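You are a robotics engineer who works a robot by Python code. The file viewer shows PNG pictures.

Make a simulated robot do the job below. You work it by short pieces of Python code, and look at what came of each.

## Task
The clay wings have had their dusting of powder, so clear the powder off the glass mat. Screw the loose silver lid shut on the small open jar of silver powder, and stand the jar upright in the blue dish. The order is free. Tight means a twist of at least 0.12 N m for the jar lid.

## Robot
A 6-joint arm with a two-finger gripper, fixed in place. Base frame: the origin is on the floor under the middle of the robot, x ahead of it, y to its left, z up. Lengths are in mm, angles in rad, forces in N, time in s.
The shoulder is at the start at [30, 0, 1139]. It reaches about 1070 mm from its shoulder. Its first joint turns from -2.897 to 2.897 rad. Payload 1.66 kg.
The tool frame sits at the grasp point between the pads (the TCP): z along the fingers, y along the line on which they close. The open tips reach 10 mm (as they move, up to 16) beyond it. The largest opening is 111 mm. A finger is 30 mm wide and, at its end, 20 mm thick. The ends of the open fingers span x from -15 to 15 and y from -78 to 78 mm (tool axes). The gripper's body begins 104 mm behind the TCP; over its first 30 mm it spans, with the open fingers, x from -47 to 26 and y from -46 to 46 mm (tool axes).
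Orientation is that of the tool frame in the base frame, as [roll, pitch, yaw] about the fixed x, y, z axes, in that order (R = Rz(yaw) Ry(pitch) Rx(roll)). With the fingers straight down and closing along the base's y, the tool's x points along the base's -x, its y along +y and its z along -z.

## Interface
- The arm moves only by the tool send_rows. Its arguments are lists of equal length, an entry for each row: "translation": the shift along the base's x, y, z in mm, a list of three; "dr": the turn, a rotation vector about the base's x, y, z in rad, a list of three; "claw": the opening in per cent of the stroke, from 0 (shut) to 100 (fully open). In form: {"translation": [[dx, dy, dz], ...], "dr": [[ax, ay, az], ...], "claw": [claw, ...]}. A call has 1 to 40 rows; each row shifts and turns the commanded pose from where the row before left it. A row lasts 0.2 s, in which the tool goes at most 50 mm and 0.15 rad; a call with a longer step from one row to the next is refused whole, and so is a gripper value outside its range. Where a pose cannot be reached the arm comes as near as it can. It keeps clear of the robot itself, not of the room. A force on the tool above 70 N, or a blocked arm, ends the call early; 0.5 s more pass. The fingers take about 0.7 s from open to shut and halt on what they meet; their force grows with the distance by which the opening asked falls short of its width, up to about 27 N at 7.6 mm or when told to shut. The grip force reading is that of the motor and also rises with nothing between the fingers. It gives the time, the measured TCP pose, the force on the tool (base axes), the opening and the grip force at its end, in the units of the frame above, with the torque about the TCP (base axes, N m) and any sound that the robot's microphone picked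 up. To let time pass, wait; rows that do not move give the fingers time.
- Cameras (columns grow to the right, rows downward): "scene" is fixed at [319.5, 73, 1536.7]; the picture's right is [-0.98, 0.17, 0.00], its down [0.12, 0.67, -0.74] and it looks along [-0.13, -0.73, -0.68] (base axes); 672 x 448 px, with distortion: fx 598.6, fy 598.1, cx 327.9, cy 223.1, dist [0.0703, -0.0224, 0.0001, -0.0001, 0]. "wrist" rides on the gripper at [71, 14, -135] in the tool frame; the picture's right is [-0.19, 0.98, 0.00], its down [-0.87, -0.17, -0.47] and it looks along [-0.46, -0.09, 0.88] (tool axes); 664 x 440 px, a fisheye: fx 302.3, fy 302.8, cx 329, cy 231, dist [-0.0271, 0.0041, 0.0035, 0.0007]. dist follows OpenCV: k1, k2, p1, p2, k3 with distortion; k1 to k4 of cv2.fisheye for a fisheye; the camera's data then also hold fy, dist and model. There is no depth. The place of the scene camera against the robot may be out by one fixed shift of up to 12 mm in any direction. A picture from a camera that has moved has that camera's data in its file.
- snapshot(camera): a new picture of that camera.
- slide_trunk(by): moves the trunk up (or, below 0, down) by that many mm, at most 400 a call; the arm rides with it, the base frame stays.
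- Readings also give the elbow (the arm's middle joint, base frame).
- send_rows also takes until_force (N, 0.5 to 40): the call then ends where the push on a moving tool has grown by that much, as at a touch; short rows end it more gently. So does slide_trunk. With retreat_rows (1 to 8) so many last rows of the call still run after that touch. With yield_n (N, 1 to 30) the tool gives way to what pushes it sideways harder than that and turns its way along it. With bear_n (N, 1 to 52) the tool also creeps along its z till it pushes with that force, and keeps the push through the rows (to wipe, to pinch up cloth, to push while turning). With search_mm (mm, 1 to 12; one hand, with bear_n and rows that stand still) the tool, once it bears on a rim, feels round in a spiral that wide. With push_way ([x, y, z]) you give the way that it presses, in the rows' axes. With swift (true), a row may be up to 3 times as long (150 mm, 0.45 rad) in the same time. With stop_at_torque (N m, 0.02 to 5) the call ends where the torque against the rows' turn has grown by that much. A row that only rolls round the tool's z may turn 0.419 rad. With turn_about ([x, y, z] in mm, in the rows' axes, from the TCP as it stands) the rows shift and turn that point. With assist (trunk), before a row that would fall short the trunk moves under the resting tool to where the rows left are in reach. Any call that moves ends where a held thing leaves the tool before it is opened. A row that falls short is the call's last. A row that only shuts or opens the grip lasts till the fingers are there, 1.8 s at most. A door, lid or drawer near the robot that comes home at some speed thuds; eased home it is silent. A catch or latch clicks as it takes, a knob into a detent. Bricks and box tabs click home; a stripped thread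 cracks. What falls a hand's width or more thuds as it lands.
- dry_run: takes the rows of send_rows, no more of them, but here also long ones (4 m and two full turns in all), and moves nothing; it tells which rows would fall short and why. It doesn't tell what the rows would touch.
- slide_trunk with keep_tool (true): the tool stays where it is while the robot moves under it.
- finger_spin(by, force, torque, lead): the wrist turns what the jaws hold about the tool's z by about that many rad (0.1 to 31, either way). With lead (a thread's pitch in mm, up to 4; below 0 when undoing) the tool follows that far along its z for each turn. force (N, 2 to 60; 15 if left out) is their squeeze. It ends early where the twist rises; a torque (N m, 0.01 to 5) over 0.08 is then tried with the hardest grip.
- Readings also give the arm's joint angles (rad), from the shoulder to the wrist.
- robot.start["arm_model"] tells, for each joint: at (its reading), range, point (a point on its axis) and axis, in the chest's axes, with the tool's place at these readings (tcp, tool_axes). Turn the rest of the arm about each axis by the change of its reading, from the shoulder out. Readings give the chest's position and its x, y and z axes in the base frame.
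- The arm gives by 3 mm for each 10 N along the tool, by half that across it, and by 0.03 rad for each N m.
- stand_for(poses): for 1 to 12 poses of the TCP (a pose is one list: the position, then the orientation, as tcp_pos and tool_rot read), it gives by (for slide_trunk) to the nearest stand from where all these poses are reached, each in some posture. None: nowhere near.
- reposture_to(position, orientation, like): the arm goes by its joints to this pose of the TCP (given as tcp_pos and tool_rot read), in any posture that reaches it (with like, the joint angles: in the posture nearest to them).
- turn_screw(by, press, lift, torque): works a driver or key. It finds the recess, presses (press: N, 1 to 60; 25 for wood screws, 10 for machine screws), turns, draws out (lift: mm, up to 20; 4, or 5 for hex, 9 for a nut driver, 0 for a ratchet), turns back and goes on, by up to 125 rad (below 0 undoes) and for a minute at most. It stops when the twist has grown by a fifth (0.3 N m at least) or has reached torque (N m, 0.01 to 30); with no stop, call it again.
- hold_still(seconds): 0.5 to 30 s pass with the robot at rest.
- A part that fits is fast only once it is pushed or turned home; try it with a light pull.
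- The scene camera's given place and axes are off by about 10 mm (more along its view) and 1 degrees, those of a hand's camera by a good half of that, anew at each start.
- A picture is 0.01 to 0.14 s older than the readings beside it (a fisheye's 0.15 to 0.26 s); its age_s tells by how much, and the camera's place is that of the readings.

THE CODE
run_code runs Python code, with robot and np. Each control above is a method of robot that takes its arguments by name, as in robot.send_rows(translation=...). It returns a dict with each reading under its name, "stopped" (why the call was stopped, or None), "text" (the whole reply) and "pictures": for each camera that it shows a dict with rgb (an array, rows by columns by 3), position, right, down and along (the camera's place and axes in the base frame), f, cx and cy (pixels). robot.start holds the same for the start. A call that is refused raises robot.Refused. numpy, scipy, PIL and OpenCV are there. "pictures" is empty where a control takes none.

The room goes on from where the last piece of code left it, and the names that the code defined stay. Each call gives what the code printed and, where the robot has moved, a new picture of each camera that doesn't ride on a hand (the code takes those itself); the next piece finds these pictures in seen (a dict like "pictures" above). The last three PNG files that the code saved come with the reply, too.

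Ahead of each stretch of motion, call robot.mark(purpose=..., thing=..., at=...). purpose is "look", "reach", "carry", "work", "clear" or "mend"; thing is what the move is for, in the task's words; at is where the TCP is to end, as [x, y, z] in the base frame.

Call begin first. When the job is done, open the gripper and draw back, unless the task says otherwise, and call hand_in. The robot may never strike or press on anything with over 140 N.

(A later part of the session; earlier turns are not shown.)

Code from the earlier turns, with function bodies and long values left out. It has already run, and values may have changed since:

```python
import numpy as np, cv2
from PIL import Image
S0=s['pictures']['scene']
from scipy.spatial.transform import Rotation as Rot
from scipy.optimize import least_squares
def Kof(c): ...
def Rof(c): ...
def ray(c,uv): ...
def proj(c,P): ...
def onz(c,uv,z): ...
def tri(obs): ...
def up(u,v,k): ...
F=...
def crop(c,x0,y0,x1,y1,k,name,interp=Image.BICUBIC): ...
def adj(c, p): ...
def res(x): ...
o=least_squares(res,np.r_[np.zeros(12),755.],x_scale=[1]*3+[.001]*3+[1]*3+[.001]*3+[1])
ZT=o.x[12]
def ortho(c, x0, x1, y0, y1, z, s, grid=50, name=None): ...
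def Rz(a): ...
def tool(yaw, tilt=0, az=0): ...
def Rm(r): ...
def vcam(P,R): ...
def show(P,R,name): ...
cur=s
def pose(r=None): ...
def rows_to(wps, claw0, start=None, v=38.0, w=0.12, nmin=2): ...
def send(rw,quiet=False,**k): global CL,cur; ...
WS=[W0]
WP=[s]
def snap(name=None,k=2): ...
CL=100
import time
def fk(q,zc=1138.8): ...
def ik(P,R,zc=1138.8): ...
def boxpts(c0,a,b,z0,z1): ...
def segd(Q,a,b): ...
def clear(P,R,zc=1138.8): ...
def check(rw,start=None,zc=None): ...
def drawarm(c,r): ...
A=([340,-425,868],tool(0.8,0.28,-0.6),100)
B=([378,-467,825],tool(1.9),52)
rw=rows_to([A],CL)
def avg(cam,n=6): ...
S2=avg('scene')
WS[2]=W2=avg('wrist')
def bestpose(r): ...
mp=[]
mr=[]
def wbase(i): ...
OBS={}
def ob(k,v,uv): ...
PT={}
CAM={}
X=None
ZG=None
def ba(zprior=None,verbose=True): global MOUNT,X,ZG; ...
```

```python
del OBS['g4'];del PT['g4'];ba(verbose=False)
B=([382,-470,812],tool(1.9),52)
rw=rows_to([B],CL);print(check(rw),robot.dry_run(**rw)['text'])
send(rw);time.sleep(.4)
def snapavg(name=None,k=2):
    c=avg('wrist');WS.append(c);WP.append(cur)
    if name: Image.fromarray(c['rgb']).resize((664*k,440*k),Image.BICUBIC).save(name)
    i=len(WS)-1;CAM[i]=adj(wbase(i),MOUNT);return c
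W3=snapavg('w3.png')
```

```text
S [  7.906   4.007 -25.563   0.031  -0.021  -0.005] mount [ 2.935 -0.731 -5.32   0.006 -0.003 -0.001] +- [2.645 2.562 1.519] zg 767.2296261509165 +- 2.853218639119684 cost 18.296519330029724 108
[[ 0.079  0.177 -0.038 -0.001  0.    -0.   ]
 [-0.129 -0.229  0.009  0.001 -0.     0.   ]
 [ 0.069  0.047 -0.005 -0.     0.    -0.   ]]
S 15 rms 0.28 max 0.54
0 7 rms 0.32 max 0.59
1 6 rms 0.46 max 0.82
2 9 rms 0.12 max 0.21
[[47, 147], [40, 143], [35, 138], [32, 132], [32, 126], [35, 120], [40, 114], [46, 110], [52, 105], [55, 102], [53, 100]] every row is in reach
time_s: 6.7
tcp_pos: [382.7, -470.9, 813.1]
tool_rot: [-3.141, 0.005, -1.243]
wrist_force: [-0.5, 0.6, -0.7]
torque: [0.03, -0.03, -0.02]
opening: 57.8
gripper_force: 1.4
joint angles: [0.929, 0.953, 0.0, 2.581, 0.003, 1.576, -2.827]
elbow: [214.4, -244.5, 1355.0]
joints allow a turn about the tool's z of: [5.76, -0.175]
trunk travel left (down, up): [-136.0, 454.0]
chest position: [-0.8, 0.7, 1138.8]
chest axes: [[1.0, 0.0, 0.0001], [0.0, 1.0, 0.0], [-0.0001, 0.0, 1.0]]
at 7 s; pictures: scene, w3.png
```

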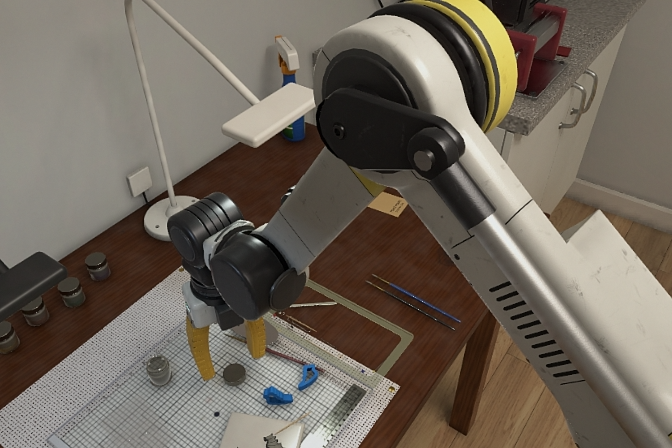

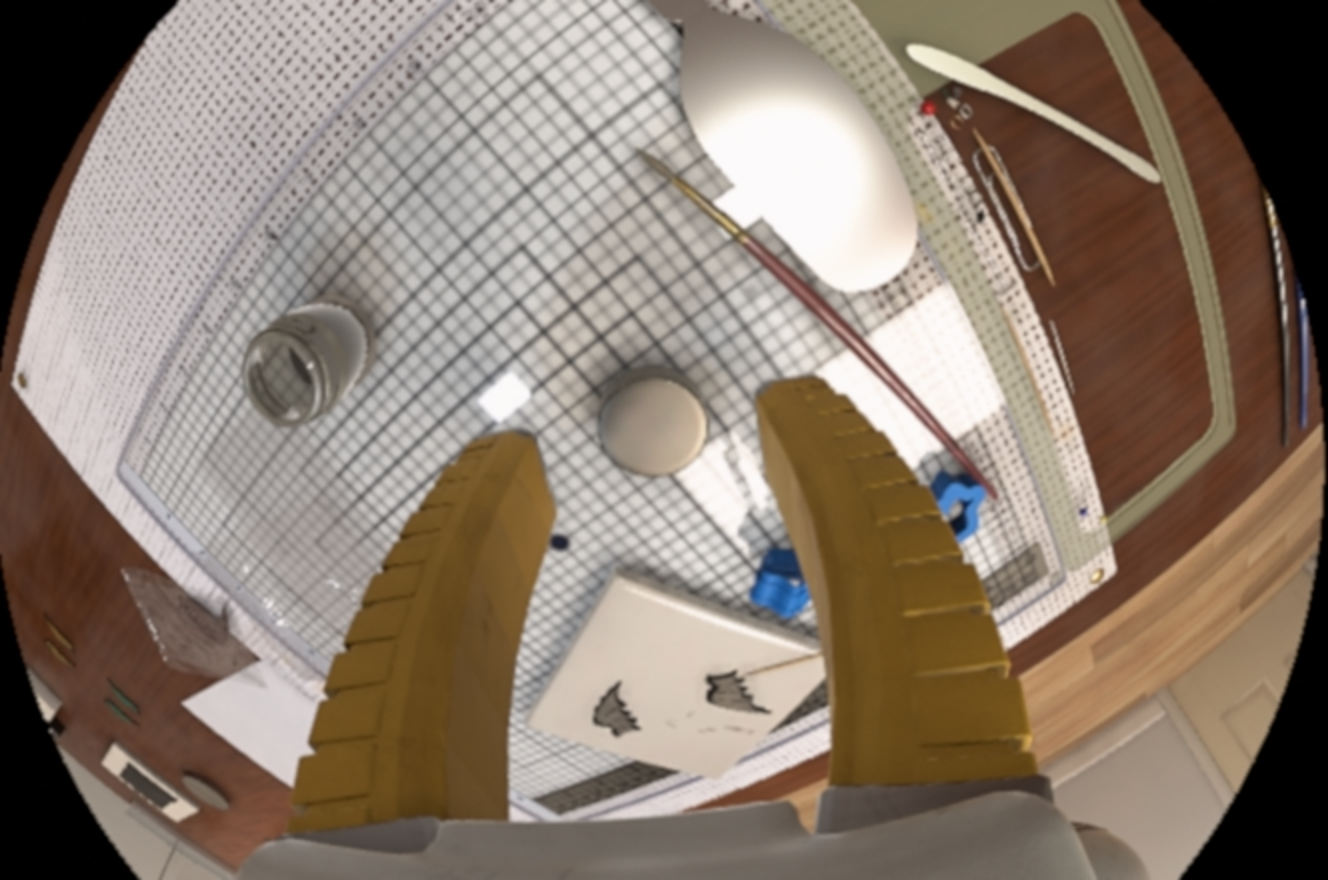

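```python
S3=avg('scene')
for k,uv in dict(pin=(1097,576),spot=(560,542),red=(929,107),g1=(636,256),g2=(523,247),g3=(539,75),g5=(589,137)).items(): ob(k,3,up(*uv,2))
ba(verbose=False)
def patch(c,P,h,sc=3):
    g=cv2.cvtColor(ortho(c,P[0]-h,P[0]+h+1e-3,P[1]-h-1e-3,P[1]+h,P[2],sc,grid=0),cv2.COLOR_RGB2GRAY).astype(np.float32)
    return cv2.GaussianBlur(g,(0,0),1.5)-cv2.GaussianBlur(g,(0,0),9)
def match(cr,c,P,h=11,sr=3,sc=3):
    a=patch(cr,P,h);b=patch(c,P,h+sr);m=cv2.matchTemplate(b,a,cv2.TM_CCOEFF_NORMED);_,v,_,(x,y)=cv2.minMaxLoc(m)
    if not(0<x<m.shape[1]-1 and 0<y<m.shape[0]-1): return 0,None
    dx=(m[y,x-1]-m[y,x+1])/2/(m[y,x-1]-2*m[y,x]+m[y,x+1]);dy=(m[y-1,x]-m[y+1,x])/2/(m[y-1,x]-2*m[y,x]+m[y+1,x])
    return v,np.array(P)+[(x+dx)/sc-sr,-((y+dy)/sc-sr),0]
def automatch(views,thr=0.8):
    for x in range(240,620,32):
        for y in range(-610,-370,32):
            u=(x-y)/1.414;w_=(x+y)/1.414
            if not(465<u<712 and -135<w_<130): continue
            k=f'g_{x}_{y}'
            P=onz(CAM['S'],OBS[k]['S'],ZG) if k in OBS else np.array([x,y,ZG]);uv=proj(CAM['S'],P)
            if uv[1]>438: continue
            for v in views:
                q=proj(CAM[v],P)
                if not(10<q[1]<430) or np.hypot(q[0]-329,q[1]-231)>310: continue
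                sc_,Q=match(CAM['S'],CAM[v],P)
                if sc_>thr: ob(k,'S',uv);ob(k,v,proj(CAM[v],Q))
automatch([1,2,3],0.75);ba()
crop(W3,100,130,210,230,10,'a.png');crop(W3,270,160,390,260,10,'b.png')
```

```text
S [  7.938   3.408 -23.154   0.03   -0.024  -0.007] mount [ 1.934  0.482 -4.412  0.002 -0.001 -0.001] +- [0.948 1.638 1.296] zg 769.3530964549436 +- 2.121637969182441 cost 35.56328660271103 128
[[ 0.117  0.179 -0.044 -0.001  0.    -0.001]
 [-0.029 -0.332  0.043  0.001  0.     0.001]
 [-0.178  0.295 -0.301 -0.001  0.    -0.001]
 [ 0.101 -0.138  0.274  0.    -0.001  0.001]]
S 15 rms 0.32 max 0.55
0 7 rms 0.3 max 0.58
1 6 rms 0.67 max 1.3
2 9 rms 0.5 max 1.03
3 7 rms 0.63 max 1.47
S [  9.604   2.065 -21.96    0.028  -0.026  -0.006] mount [ 1.372  0.363 -4.023  0.001  0.001  0.001] +- [0.752 1.401 1.234] zg 769.2083477123141 +- 1.7779269693221615 cost 47.39142297238821 324
[[ 0.131  0.187 -0.007 -0.001  0.    -0.001]
 [-0.152 -0.33   0.064  0.001 -0.     0.001]
 [-0.013  0.453 -0.482 -0.001  0.001 -0.003]
 [ 0.043 -0.309  0.399  0.    -0.001  0.002]]
S 47 rms 0.19 max 0.59
0 7 rms 0.31 max 0.6
1 10 rms 0.6 max 1.34
2 39 rms 0.29 max 0.84
3 23 rms 0.34 max 1.26
{'pin': [149.9, -410.3, 766.6], 'spot': [410.3, -410.0, 769.3], 'bluebrush': [8.2, -518.1, 768.5], 'blackbrush': [21.8, -503.8, 767.8], 'card1': [-48.1, -897.8, 762.7], 'card2': [44.5, -802.8, 763.6], 'card2b': [110.6, -857.2, 764.2], 'pin2': [472.0, -719.0, 767.8], 'hole': [451.1, -655.5, 774.7], 'red': [312.1, -582.2, 769.1], 'g1': [393.9, -517.0, 769.2], 'g2': [428.7, -516.5, 769.2], 'g3': [429.4, -570.3, 769.2], 'g5': [411.9, -552.0, 769.2], 'frame': [287.0, -694.5, 769.4]}
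at 7 s; pictures: a.png, b.png
```

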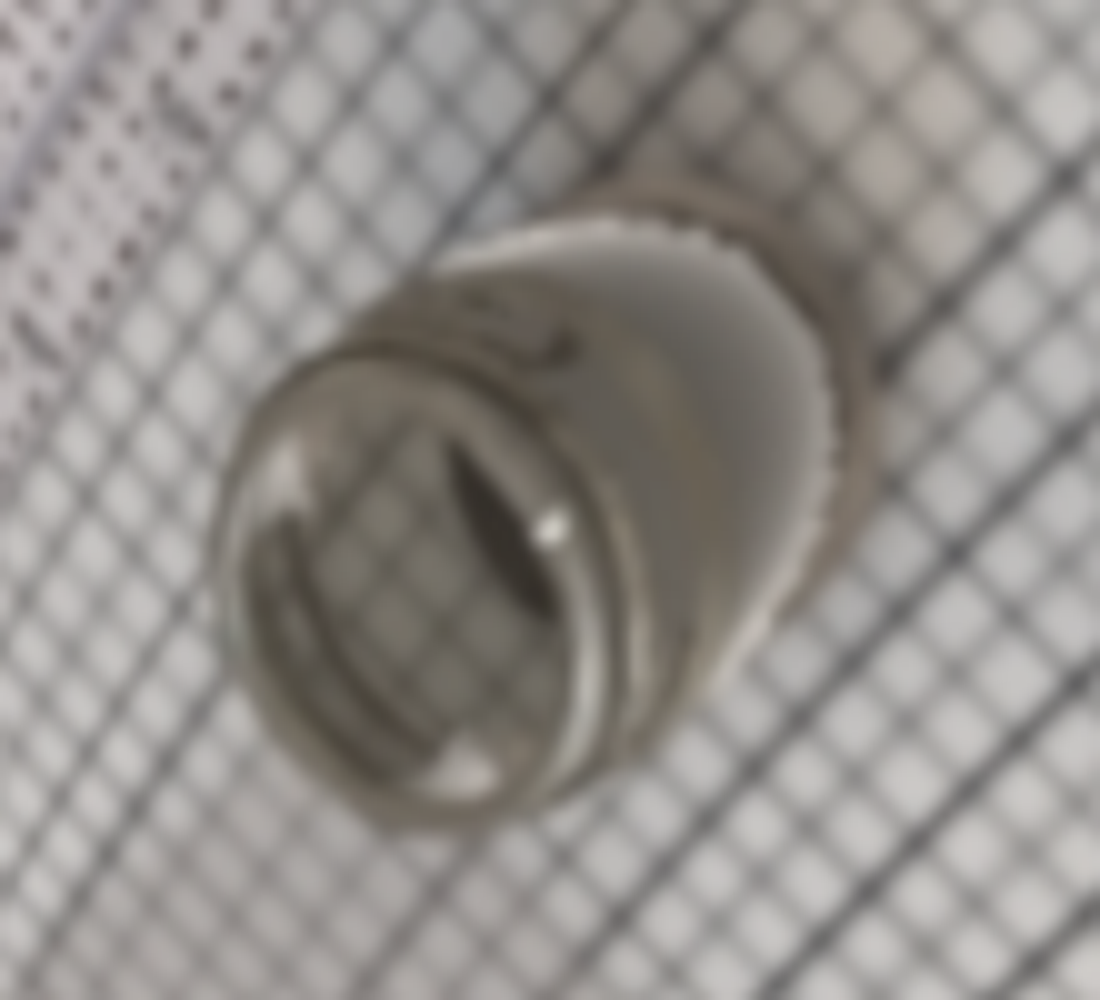

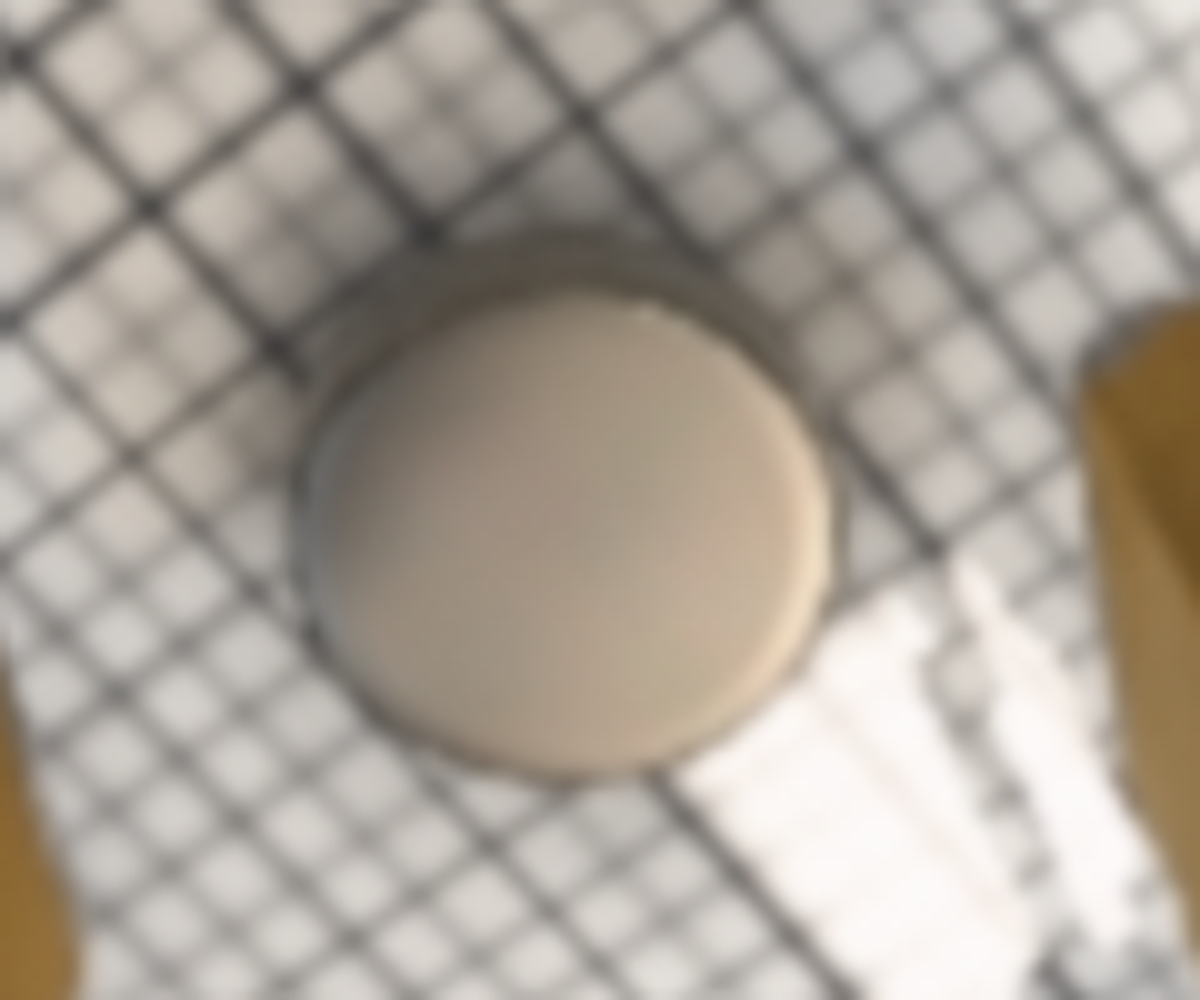

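```python
def intr(c,p):
    d=dict(c);d['f']=c['f']*(1+p[0]);d['fy']=c['fy']*(1+p[0]+p[4]);d['cx']=c['cx']+p[1];d['cy']=c['cy']+p[2];k=np.array(c['dist'],float);k[0]+=p[3];d['dist']=k;return d
IN=np.zeros(10)
def ba(zprior=None,verbose=True):
    global X,ZG,MOUNT,IN
    keys=[k for k in OBS if len(OBS[k])>1];n=len(WS);base=[wbase(i) for i in range(n)]
    def cams(x):
        C={'S':intr(adj(S0,x[:6]),x[13:18])}
        for i in range(n): C[i]=intr(adj(adj(base[i],x[6:12]),x[23+6*i:29+6*i]),x[18:23])
        return C
    x0=np.r_[X[:12],ZG,IN,np.zeros(6*n)];C=cams(x0)
    p0=np.array([PT[k] if k in PT else tri([(C[v],uv) for v,uv in OBS[k].items()])[0] for k in keys]);m=len(x0)
    idx={v:[j for j,k in enumerate(keys) if v in OBS[k]] for v in C};uvs={v:np.array([OBS[keys[j]][v] for j in idx[v]]) for v in C}
    g=[j for j,k in enumerate(keys) if k[0]=='g']
    def f(x):
        C=cams(x);P=x[m:].reshape(-1,3)
        r=[((proj(C[v],P[idx[v]])-uvs[v])/0.3).ravel() for v in C if idx[v]]
        r=np.concatenate(r);r=r/np.sqrt(np.sqrt(1+(r/1.5)**2))
        pv=x[23:m].reshape(-1,6)
        return np.r_[r,(P[g,2]-x[12])/0.1,x[:3]/10,x[3:6]/.015,x[6:9]/5,x[9:12]/.009,x[13:23]/np.tile([.01,2.5,2.5,.01,.002],2),pv[:,:3].ravel()/.4,pv[:,3:].ravel()/.001,[(x[12]-zprior[0])/zprior[1]] if zprior else []]
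    sol=least_squares(f,np.r_[x0,p0.ravel()],x_scale='jac');X=sol.x;ZG=X[12];MOUNT=X[6:12];IN=X[13:23]
    CAM.update(cams(X));PT.update(dict(zip(keys,X[m:].reshape(-1,3))))
    sd=np.sqrt(np.diag(np.linalg.inv(sol.jac.T@sol.jac)))
    print('S',X[:6],'mount',X[6:12],'+-',sd[6:9],'zg',ZG,'+-',sd[12],'cost',sol.cost,len(sol.fun));print('intr',IN,sd[13:23])
    print(X[23:m].reshape(-1,6))
    for v in CAM:
        if idx[v]: e=np.linalg.norm(proj(CAM[v],X[m:].reshape(-1,3)[idx[v]])-uvs[v],axis=1);print(v,len(e),'rms',np.sqrt((e**2).mean()).round(2),'max',e.max().round(2))
    if verbose: print({k:PT[k].round(1).tolist() for k in keys if k[:2]!='g_'})
def snapavg(name=None,k=2):
    c=avg('wrist');WS.append(c);WP.append(cur)
    if name: Image.fromarray(c['rgb']).resize((664*k,440*k),Image.BICUBIC).save(name)
    i=len(WS)-1;CAM[i]=intr(adj(wbase(i),MOUNT),IN[5:]);return c
ba()
def circ(x,y,z,r,n=90):
    a=np.linspace(0,2*np.pi,n);return np.c_[x+r*np.cos(a),y+r*np.sin(a),np.full(n,z)]
def fitcirc(obs,p0):
    def f(p):
        r=[]
        for v,uv in obs:
            c=CAM[v];Q=onz(c,uv,p[2]);w_=c['f']/np.linalg.norm(c['position']-p[:3]);r+=list((np.hypot(Q[:,0]-p[0],Q[:,1]-p[1])-p[3])*w_)
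        return r
    s_=least_squares(f,p0);print(s_.x,'rms px',np.sqrt(np.mean(s_.fun**2)).round(2));return s_.x
def U(pts,k,x0,y0): return (np.array(pts,float)+.5)/k-.5+[x0,y0]
lidobs=[(3,U([(293,540),(312,635),(380,720),(470,770),(570,787),(680,762),(770,700),(825,610),(835,520),(810,420),(740,335),(650,298),(570,287),(470,310),(380,360),(318,440)],10,270,160)),
(2,U([(588,450),(603,510),(650,558),(720,578),(785,550),(812,480),(790,410),(720,362),(660,358),(608,390)],6,170,100)),
('S',U([(478,495),(495,440),(540,403),(600,393),(655,410),(683,462),(660,520),(610,555),(550,562),(497,535)],9,170,320))]
LID=fitcirc(lidobs,[383,-468,780,16])
jarobs=[(3,U([(222,560),(245,440),(300,378),(380,358),(470,385),(550,460),(600,560),(615,660),(590,750),(530,805),(440,818),(350,790),(280,725),(235,640)],10,100,130)),
('S',U([(208,300),(240,230),(300,198),(370,190),(425,215),(445,270),(420,330),(360,375),(290,385),(230,360)],12,130,340))]
JAR=fitcirc(jarobs,[495,-487,810,14])
def over(v,C,h,circles,k=8,rgb=None):
    c=CAM[v];u,w_=proj(c,C).round().astype(int);x0,y0=u-h,w_-h
    im=cv2.resize((c['rgb'] if rgb is None else rgb)[y0:y0+2*h,x0:x0+2*h],(440,440),interpolation=cv2.INTER_CUBIC);k=440/(2*h)
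    for cc in circles:
        for q in (proj(c,circ(*cc,n=40))-[x0,y0]+.5)*k-.5: cv2.circle(im,tuple(q.round().astype(int).tolist()),1,(255,0,0),-1)
    return im
Image.fromarray(np.vstack([np.hstack([over(v,LID[:3],h,[LID,[LID[0],LID[1],ZG,LID[3]]]) for v,h in (('S',20),(2,32),(3,42))]),np.hstack([over(v,JAR[:3]-[0,0,18],h,[JAR,[JAR[0],JAR[1],ZG,16]]) for v,h in (('S',24),(1,20),(3,46))])])).save('c.png')
crop(S3,170,290,290,400,9,'a.png')
```

```text
S [  2.864   2.279 -11.531   0.027  -0.016  -0.008] mount [ 1.248  0.11  -2.084  0.002  0.004  0.002] +- [0.874 1.329 1.661] zg 768.4504777476963 +- 1.821457319120082 cost 49.084274433852336 334
intr [-0.013  1.877  1.328  0.001 -0.001 -0.001  0.662  0.017 -0.005 -0.002] [0.006 2.074 2.266 0.008 0.002 0.003 1.205 1.328 0.003 0.001]
[[ 0.106  0.127 -0.047 -0.     0.    -0.001]
 [-0.19  -0.307  0.101  0.001 -0.     0.   ]
 [ 0.06   0.464 -0.396 -0.001  0.001 -0.003]
 [ 0.033 -0.284  0.329  0.    -0.001  0.003]]
S 47 rms 0.2 max 0.64
0 7 rms 0.26 max 0.44
1 10 rms 0.51 max 1.26
2 39 rms 0.26 max 0.89
3 23 rms 0.22 max 0.61
{'pin': [149.5, -410.5, 766.1], 'spot': [410.3, -410.2, 768.6], 'bluebrush': [7.2, -517.0, 769.2], 'blackbrush': [20.9, -502.9, 768.3], 'card1': [-50.6, -896.4, 764.9], 'card2': [42.3, -802.1, 764.1], 'card2b': [108.8, -857.2, 764.4], 'pin2': [471.7, -719.7, 766.5], 'hole': [450.8, -655.9, 773.7], 'red': [311.9, -582.3, 768.1], 'g1': [393.9, -516.9, 768.4], 'g2': [428.5, -516.4, 768.5], 'g3': [429.3, -570.2, 768.4], 'g5': [411.9, -551.8, 768.4], 'frame': [286.5, -694.1, 768.9]}
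[ 382.322 -466.868  781.783   16.863] rms px 0.28
[ 492.186 -482.784  808.626   14.573] rms px 0.29
at 7 s; pictures: c.png, a.png
```

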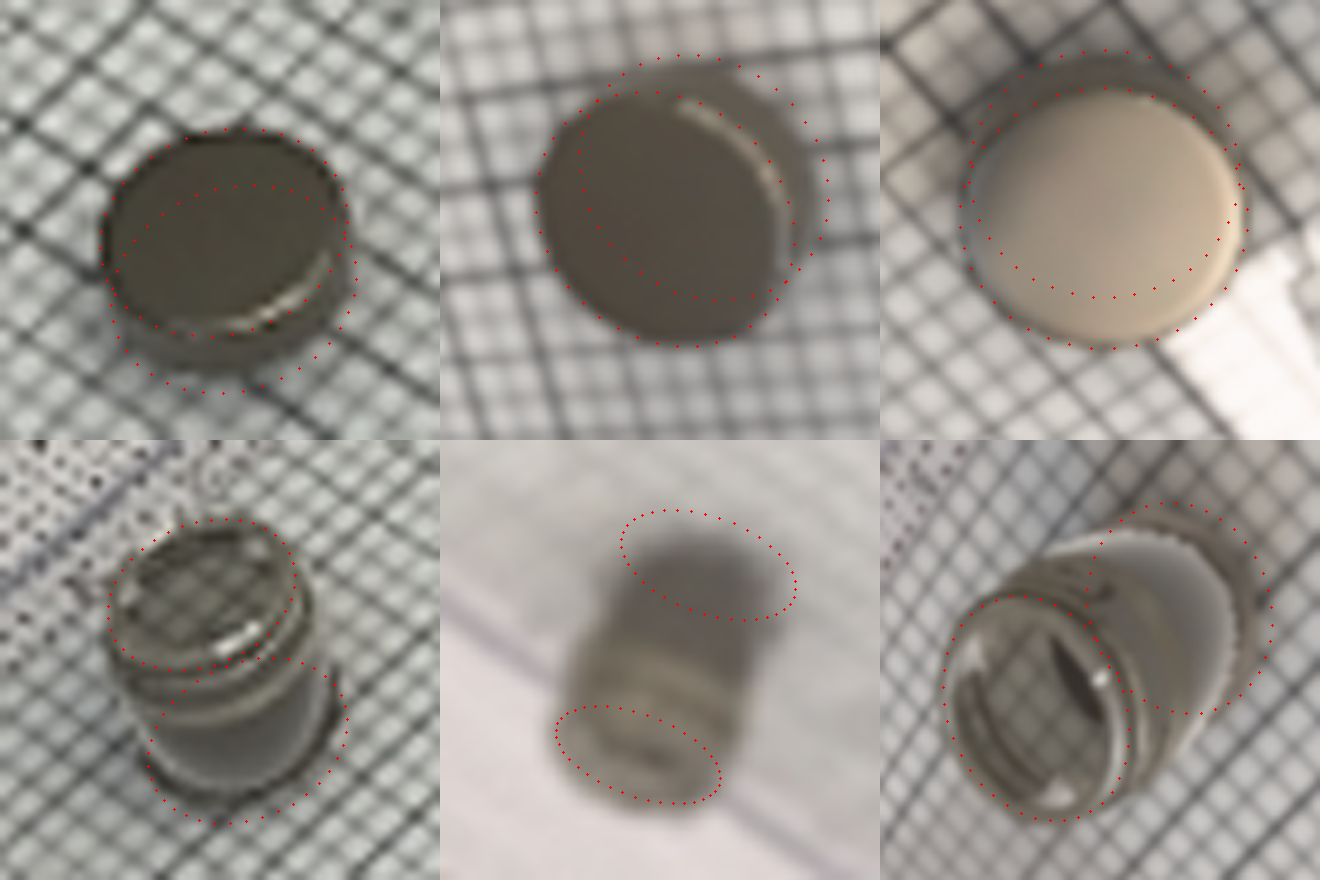

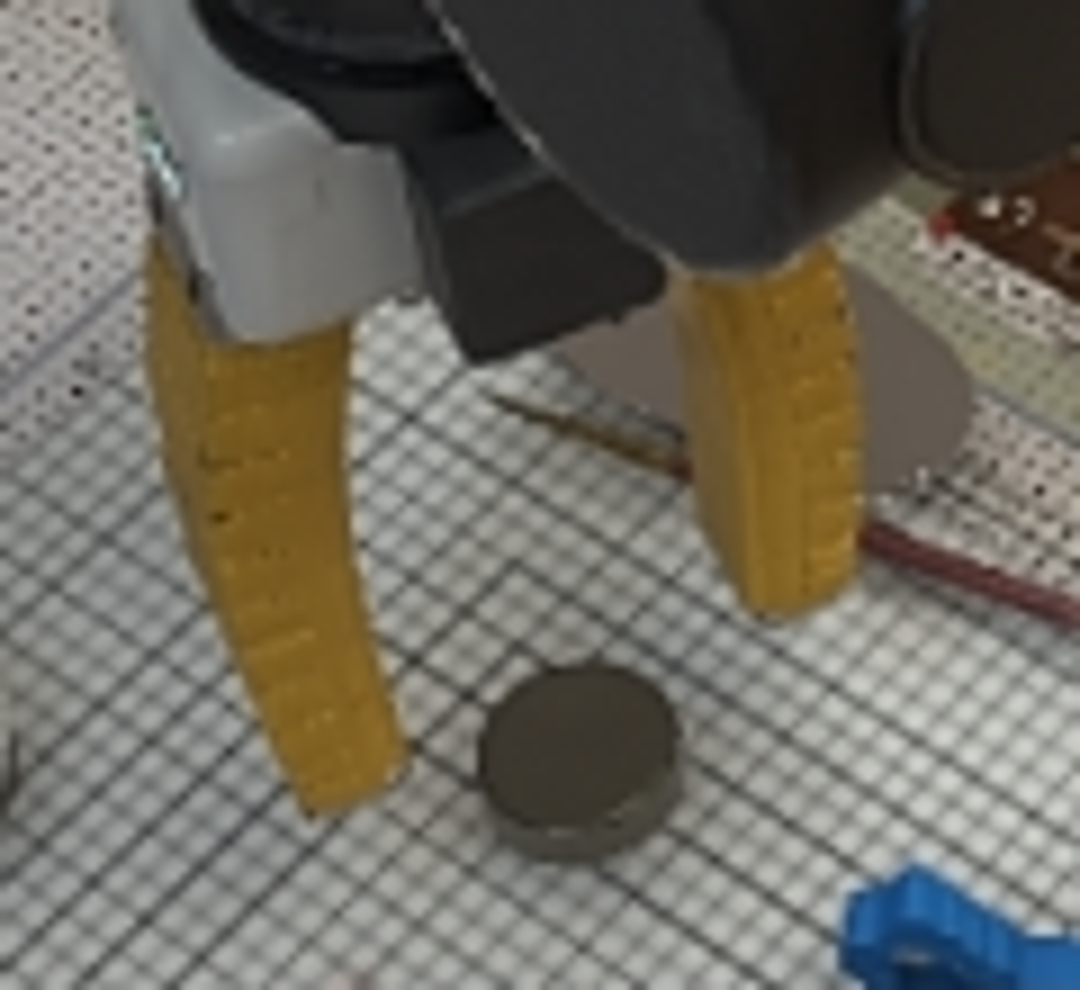

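```python
def intool(i,uv,x=15):
    P,R=bestpose(WP[i]);c=CAM[i];p=R.T@(c['position']-P);d=ray(c,uv)@R
    return p+d*((x-p[0])/d[:,0])[:,None]
crop(W3,200,165,460,335,5,'a.png')
print(intool(3,U([(756,398),(785,378),(820,378),(535,440),(510,430),(475,440)],2,0,0),14))
print(intool(2,U([(880,378),(910,369),(945,374),(424,464),(400,460),(366,476)],2,0,0),14))
P,R=bestpose(cur)
c=CAM['S'];p=R.T@(c['position']-P);d=ray(c,U([(310,815),(360,808),(405,775),(755,615),(790,620),(850,590)],9,170,290))@R;print(p+d*((-14-p[0])/d[:,0])[:,None])
```

```text
[[ 14.     28.638   0.434]
 [ 14.     38.015  10.353]
 [ 14.     46.63    6.358]
 [ 14.    -27.994  -0.425]
 [ 14.    -37.25    9.686]
 [ 14.    -47.312   7.655]]
[[ 14.     61.142  -1.262]
 [ 14.     70.764   1.628]
 [ 14.     78.119  -4.963]
 [ 14.    -58.988  -4.638]
 [ 14.    -69.251   1.346]
 [ 14.    -78.164  -4.906]]
[[-14.    -47.554   5.056]
 [-14.    -39.704   8.57 ]
 [-14.    -31.657   5.092]
 [-14.     29.296   1.915]
 [-14.     35.079   6.959]
 [-14.     45.985   5.736]]
at 7 s; pictures: a.png
```

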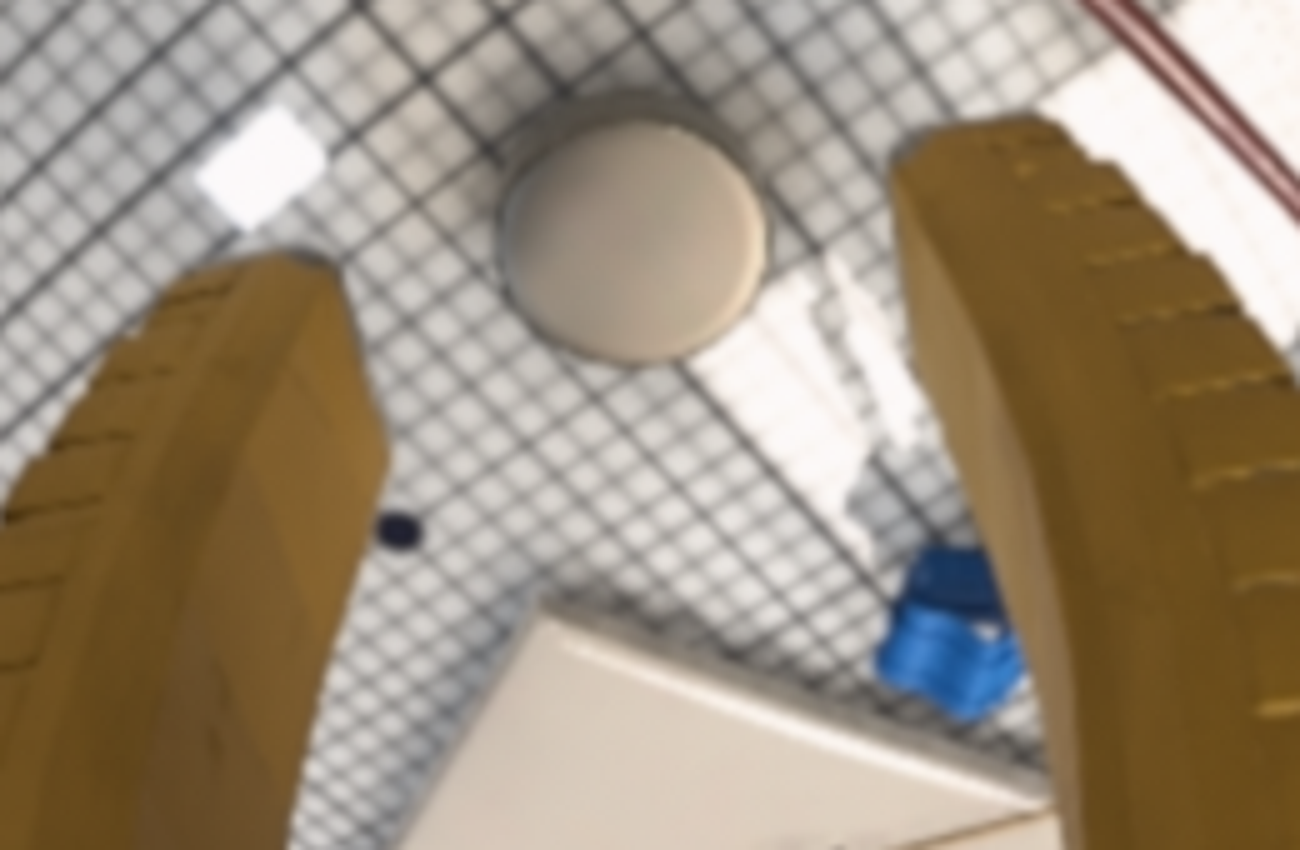

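```python
robot.mark(purpose='reach',thing='the silver lid',at=[382.3,-466.9,785])
P,R=bestpose(cur)
rw=rows_to([([382.3,-466.9,796],tool(1.9),41)],CL,start=(P,R),v=6)
for d in [3,2,1.5]+[1]*11:
    rw['translation'].append([0,0,-d]);rw['dr'].append([0,0,0]);rw['claw'].append(41)
send(rw,until_force=3);time.sleep(.4)
print(bestpose(cur)[0])
W4=snapavg('w4.png');S4=avg('scene');crop(S4,170,300,290,410,9,'a.png')
```

```text
time_s: 10.1
tcp_pos: [381.8, -466.3, 783.8]
tool_rot: [-3.139, -0.007, -1.243]
wrist_force: [-0.5, 0.8, -0.6]
torque: [-0.01, 0.01, 0.0]
opening: 46.0
gripper_force: 1.6
joint angles: [0.927, 1.012, 0.0, 2.642, 0.002, 1.564, -2.826]
elbow: [222.6, -254.9, 1332.8]
joints allow a turn about the tool's z of: [5.76, -0.175]
trunk travel left (down, up): [-136.0, 454.0]
chest position: [-0.7, 0.6, 1138.7]
chest axes: [[1.0, 0.0, 0.0], [0.0, 1.0, 0.0001], [0.0, -0.0001, 1.0]]
stopped in row 14: the force on the tool changed by as much as was asked; the commanded pose now lies on the row's line, as far along as the tool got
[ 381.528 -466.925  783.861]
at 10 s; pictures: scene, w4.png, a.png
```

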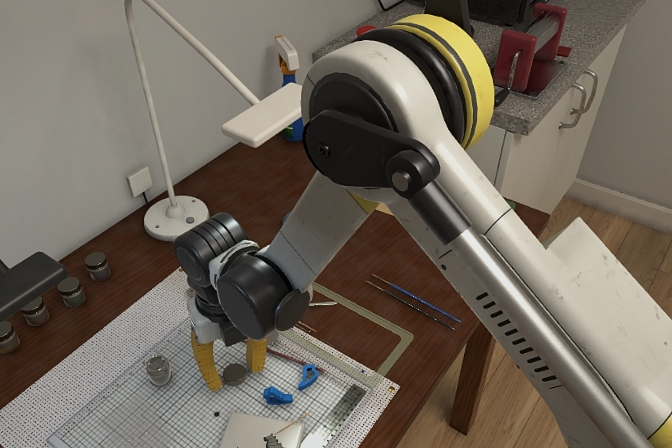

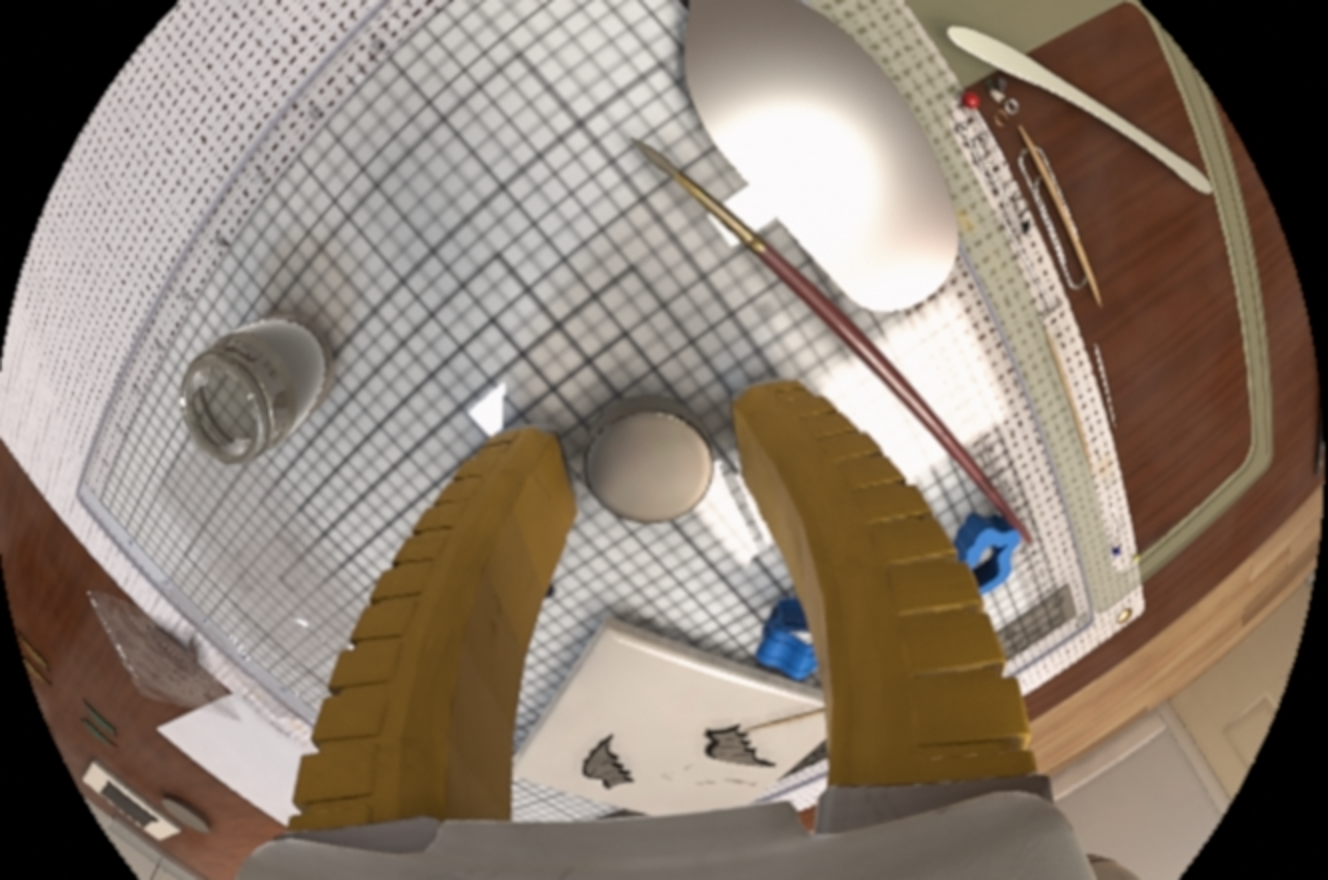

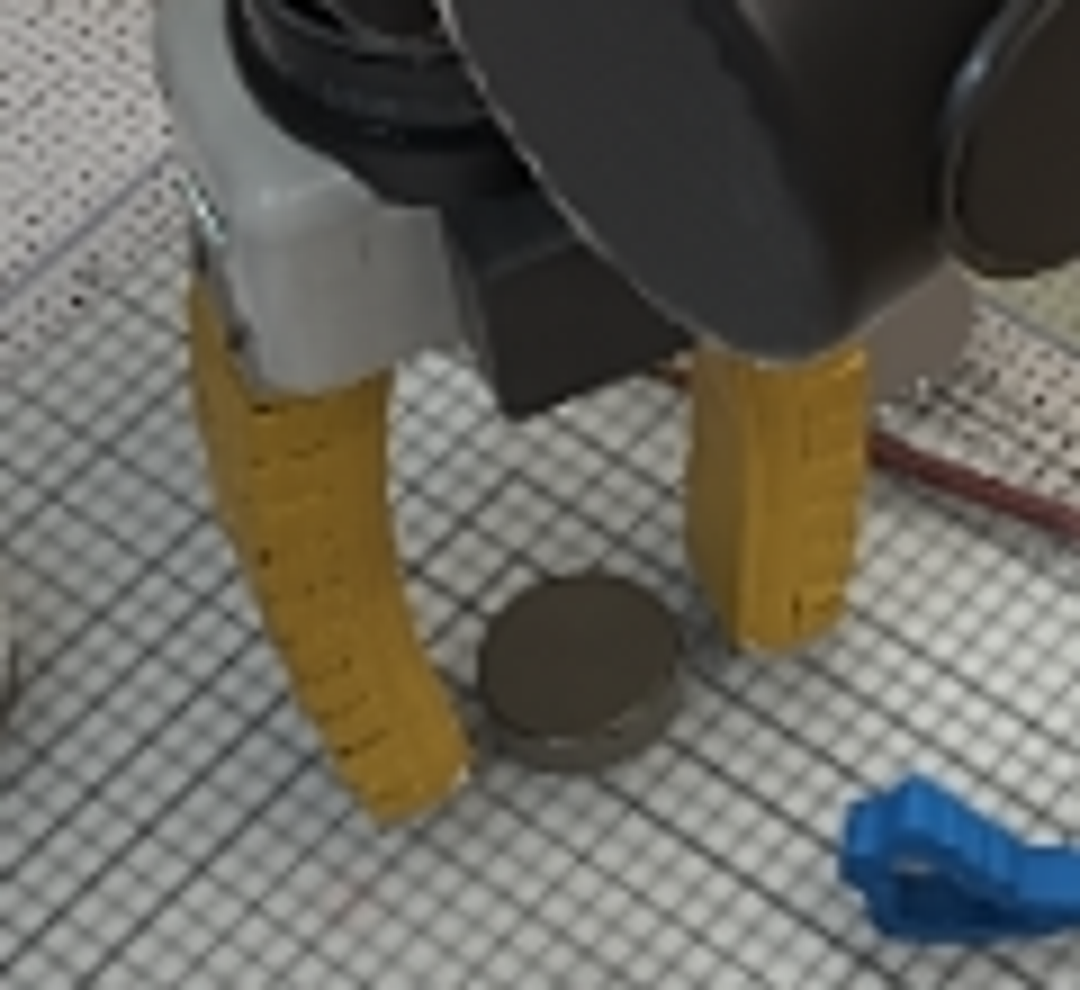

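```python
ob('pin',4,up(1125,616,2));ob('red',4,up(971,100,2))
automatch([4],0.72);ba(verbose=False)
LID=fitcirc(lidobs,LID);JAR=fitcirc(jarobs,JAR)
def camtool(i):
    # tool pose as refined by the picture
    b=adj(wbase(i),MOUNT);P,R=bestpose(WP[i]);D=Rof(CAM[i])@Rof(b).T
    return CAM[i]['position']+D@(P-b['position']),D@R
P,R=camtool(4);print(P,R.T@(LID[:3]-P),R[:,2])
print(intool(4,U([(733,405),(765,382),(795,381),(556,437),(530,427),(497,435)],2,0,0),14))
Image.fromarray(np.hstack([over(4,LID[:3],55,[LID,[LID[0],LID[1],ZG+2.5,LID[3]]]),over(4,JAR[:3]-[0,0,18],50,[JAR,[JAR[0],JAR[1],ZG+2.5,16]])])).save('c.png')
crop(W4,80,145,180,245,10,'a.png')
```

```text
S [  2.837   1.611 -11.903   0.025  -0.015  -0.008] mount [ 1.662  0.317 -2.428  0.001  0.002  0.002] +- [0.811 1.262 1.57 ] zg 769.1125131682296 +- 1.7443430865468097 cost 61.38368188399841 381
intr [-0.01   1.848  1.49   0.    -0.001  0.    -0.029  0.099 -0.005 -0.002] [0.006 2.065 2.261 0.008 0.002 0.003 1.115 1.213 0.003 0.001]
[[ 0.104  0.147 -0.015 -0.001  0.    -0.001]
 [-0.246 -0.312  0.093  0.001 -0.     0.001]
 [ 0.151  0.554 -0.498 -0.001  0.001 -0.002]
 [ 0.043  0.38   0.68  -0.001 -0.002  0.004]
 [-0.041 -0.766 -0.276  0.001  0.001 -0.001]]
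S 48 rms 0.2 max 0.65
0 7 rms 0.22 max 0.37
1 10 rms 0.55 max 1.36
2 39 rms 0.23 max 0.87
3 23 rms 0.29 max 0.89
4 19 rms 0.17 max 0.5
[ 381.781 -466.076  782.46    16.827] rms px 0.28
[ 491.396 -482.058  809.157   14.537] rms px 0.28
[ 381.511 -467.871  783.678] [-1.62  -0.832  1.209] [ 0.005 -0.006 -1.   ]
[[ 14.     23.52   -0.408]
 [ 14.     33.56   11.172]
 [ 14.     41.2     8.435]
 [ 14.    -21.675  -0.599]
 [ 14.    -30.697   9.412]
 [ 14.    -40.21    8.346]]
at 10 s; pictures: c.png, a.png
```

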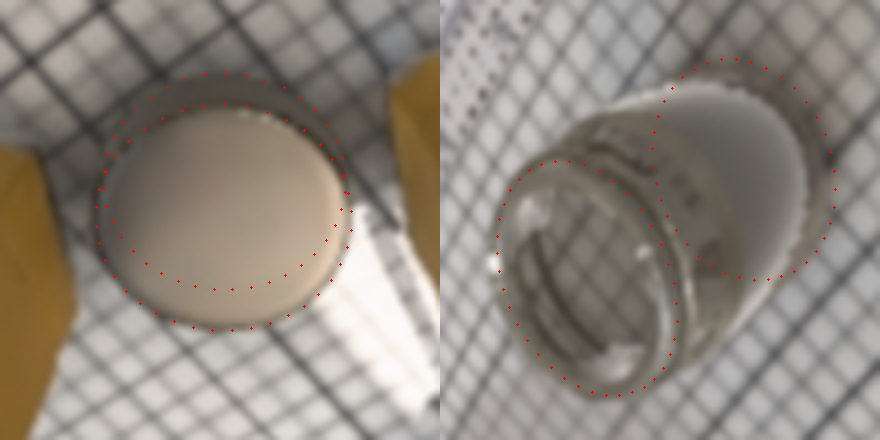

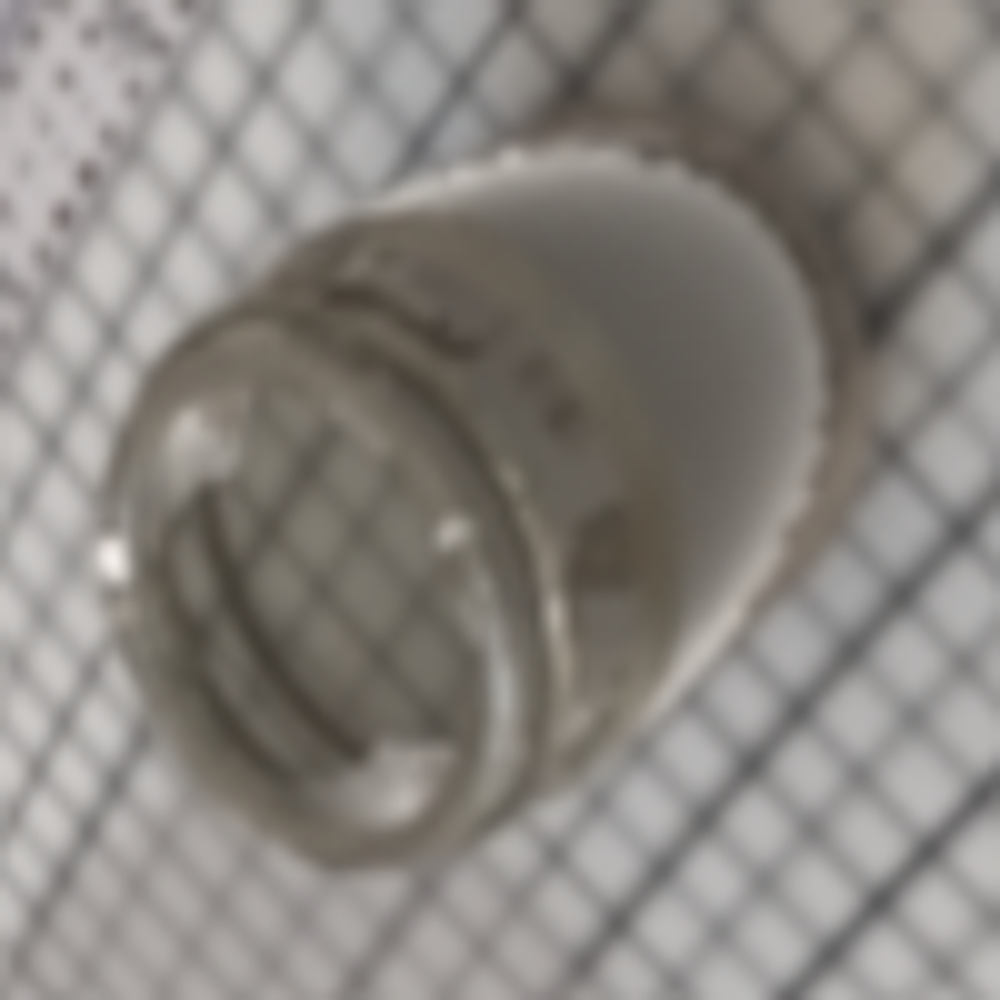

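```python
send(dict(translation=[[-.3,1.3,0],[0,0,0],[0,0,0],[0,0,0]],dr=[[0,0,0]]*4,claw=[36,31,20,0]));time.sleep(.4)
print(bestpose(cur)[0])
W5=snapavg();crop(W5,220,160,440,320,6,'b.png');S5=avg('scene');crop(S5,170,300,290,410,9,'a.png')
```

```text
time_s: 11.8
tcp_pos: [380.5, -466.1, 784.9]
tool_rot: [-3.138, -0.009, -1.243]
wrist_force: [1.1, -0.9, 6.0]
mean force: [0.37, -0.38, 4.05]
torque: [0.02, 0.02, -0.05]
opening: 27.8
gripper_force: 28.6
joint angles: [0.925, 1.007, 0.0, 2.646, 0.002, 1.562, -2.824]
elbow: [221.2, -253.5, 1338.8]
joints allow a turn about the tool's z of: [5.76, -0.175]
trunk travel left (down, up): [-136.0, 454.0]
chest position: [-0.9, 0.9, 1138.8]
chest axes: [[1.0, 0.0, 0.0002], [0.0, 1.0, -0.0002], [-0.0002, 0.0002, 1.0]]
[ 380.951 -465.603  784.919]
at 12 s; pictures: scene, b.png, a.png
```

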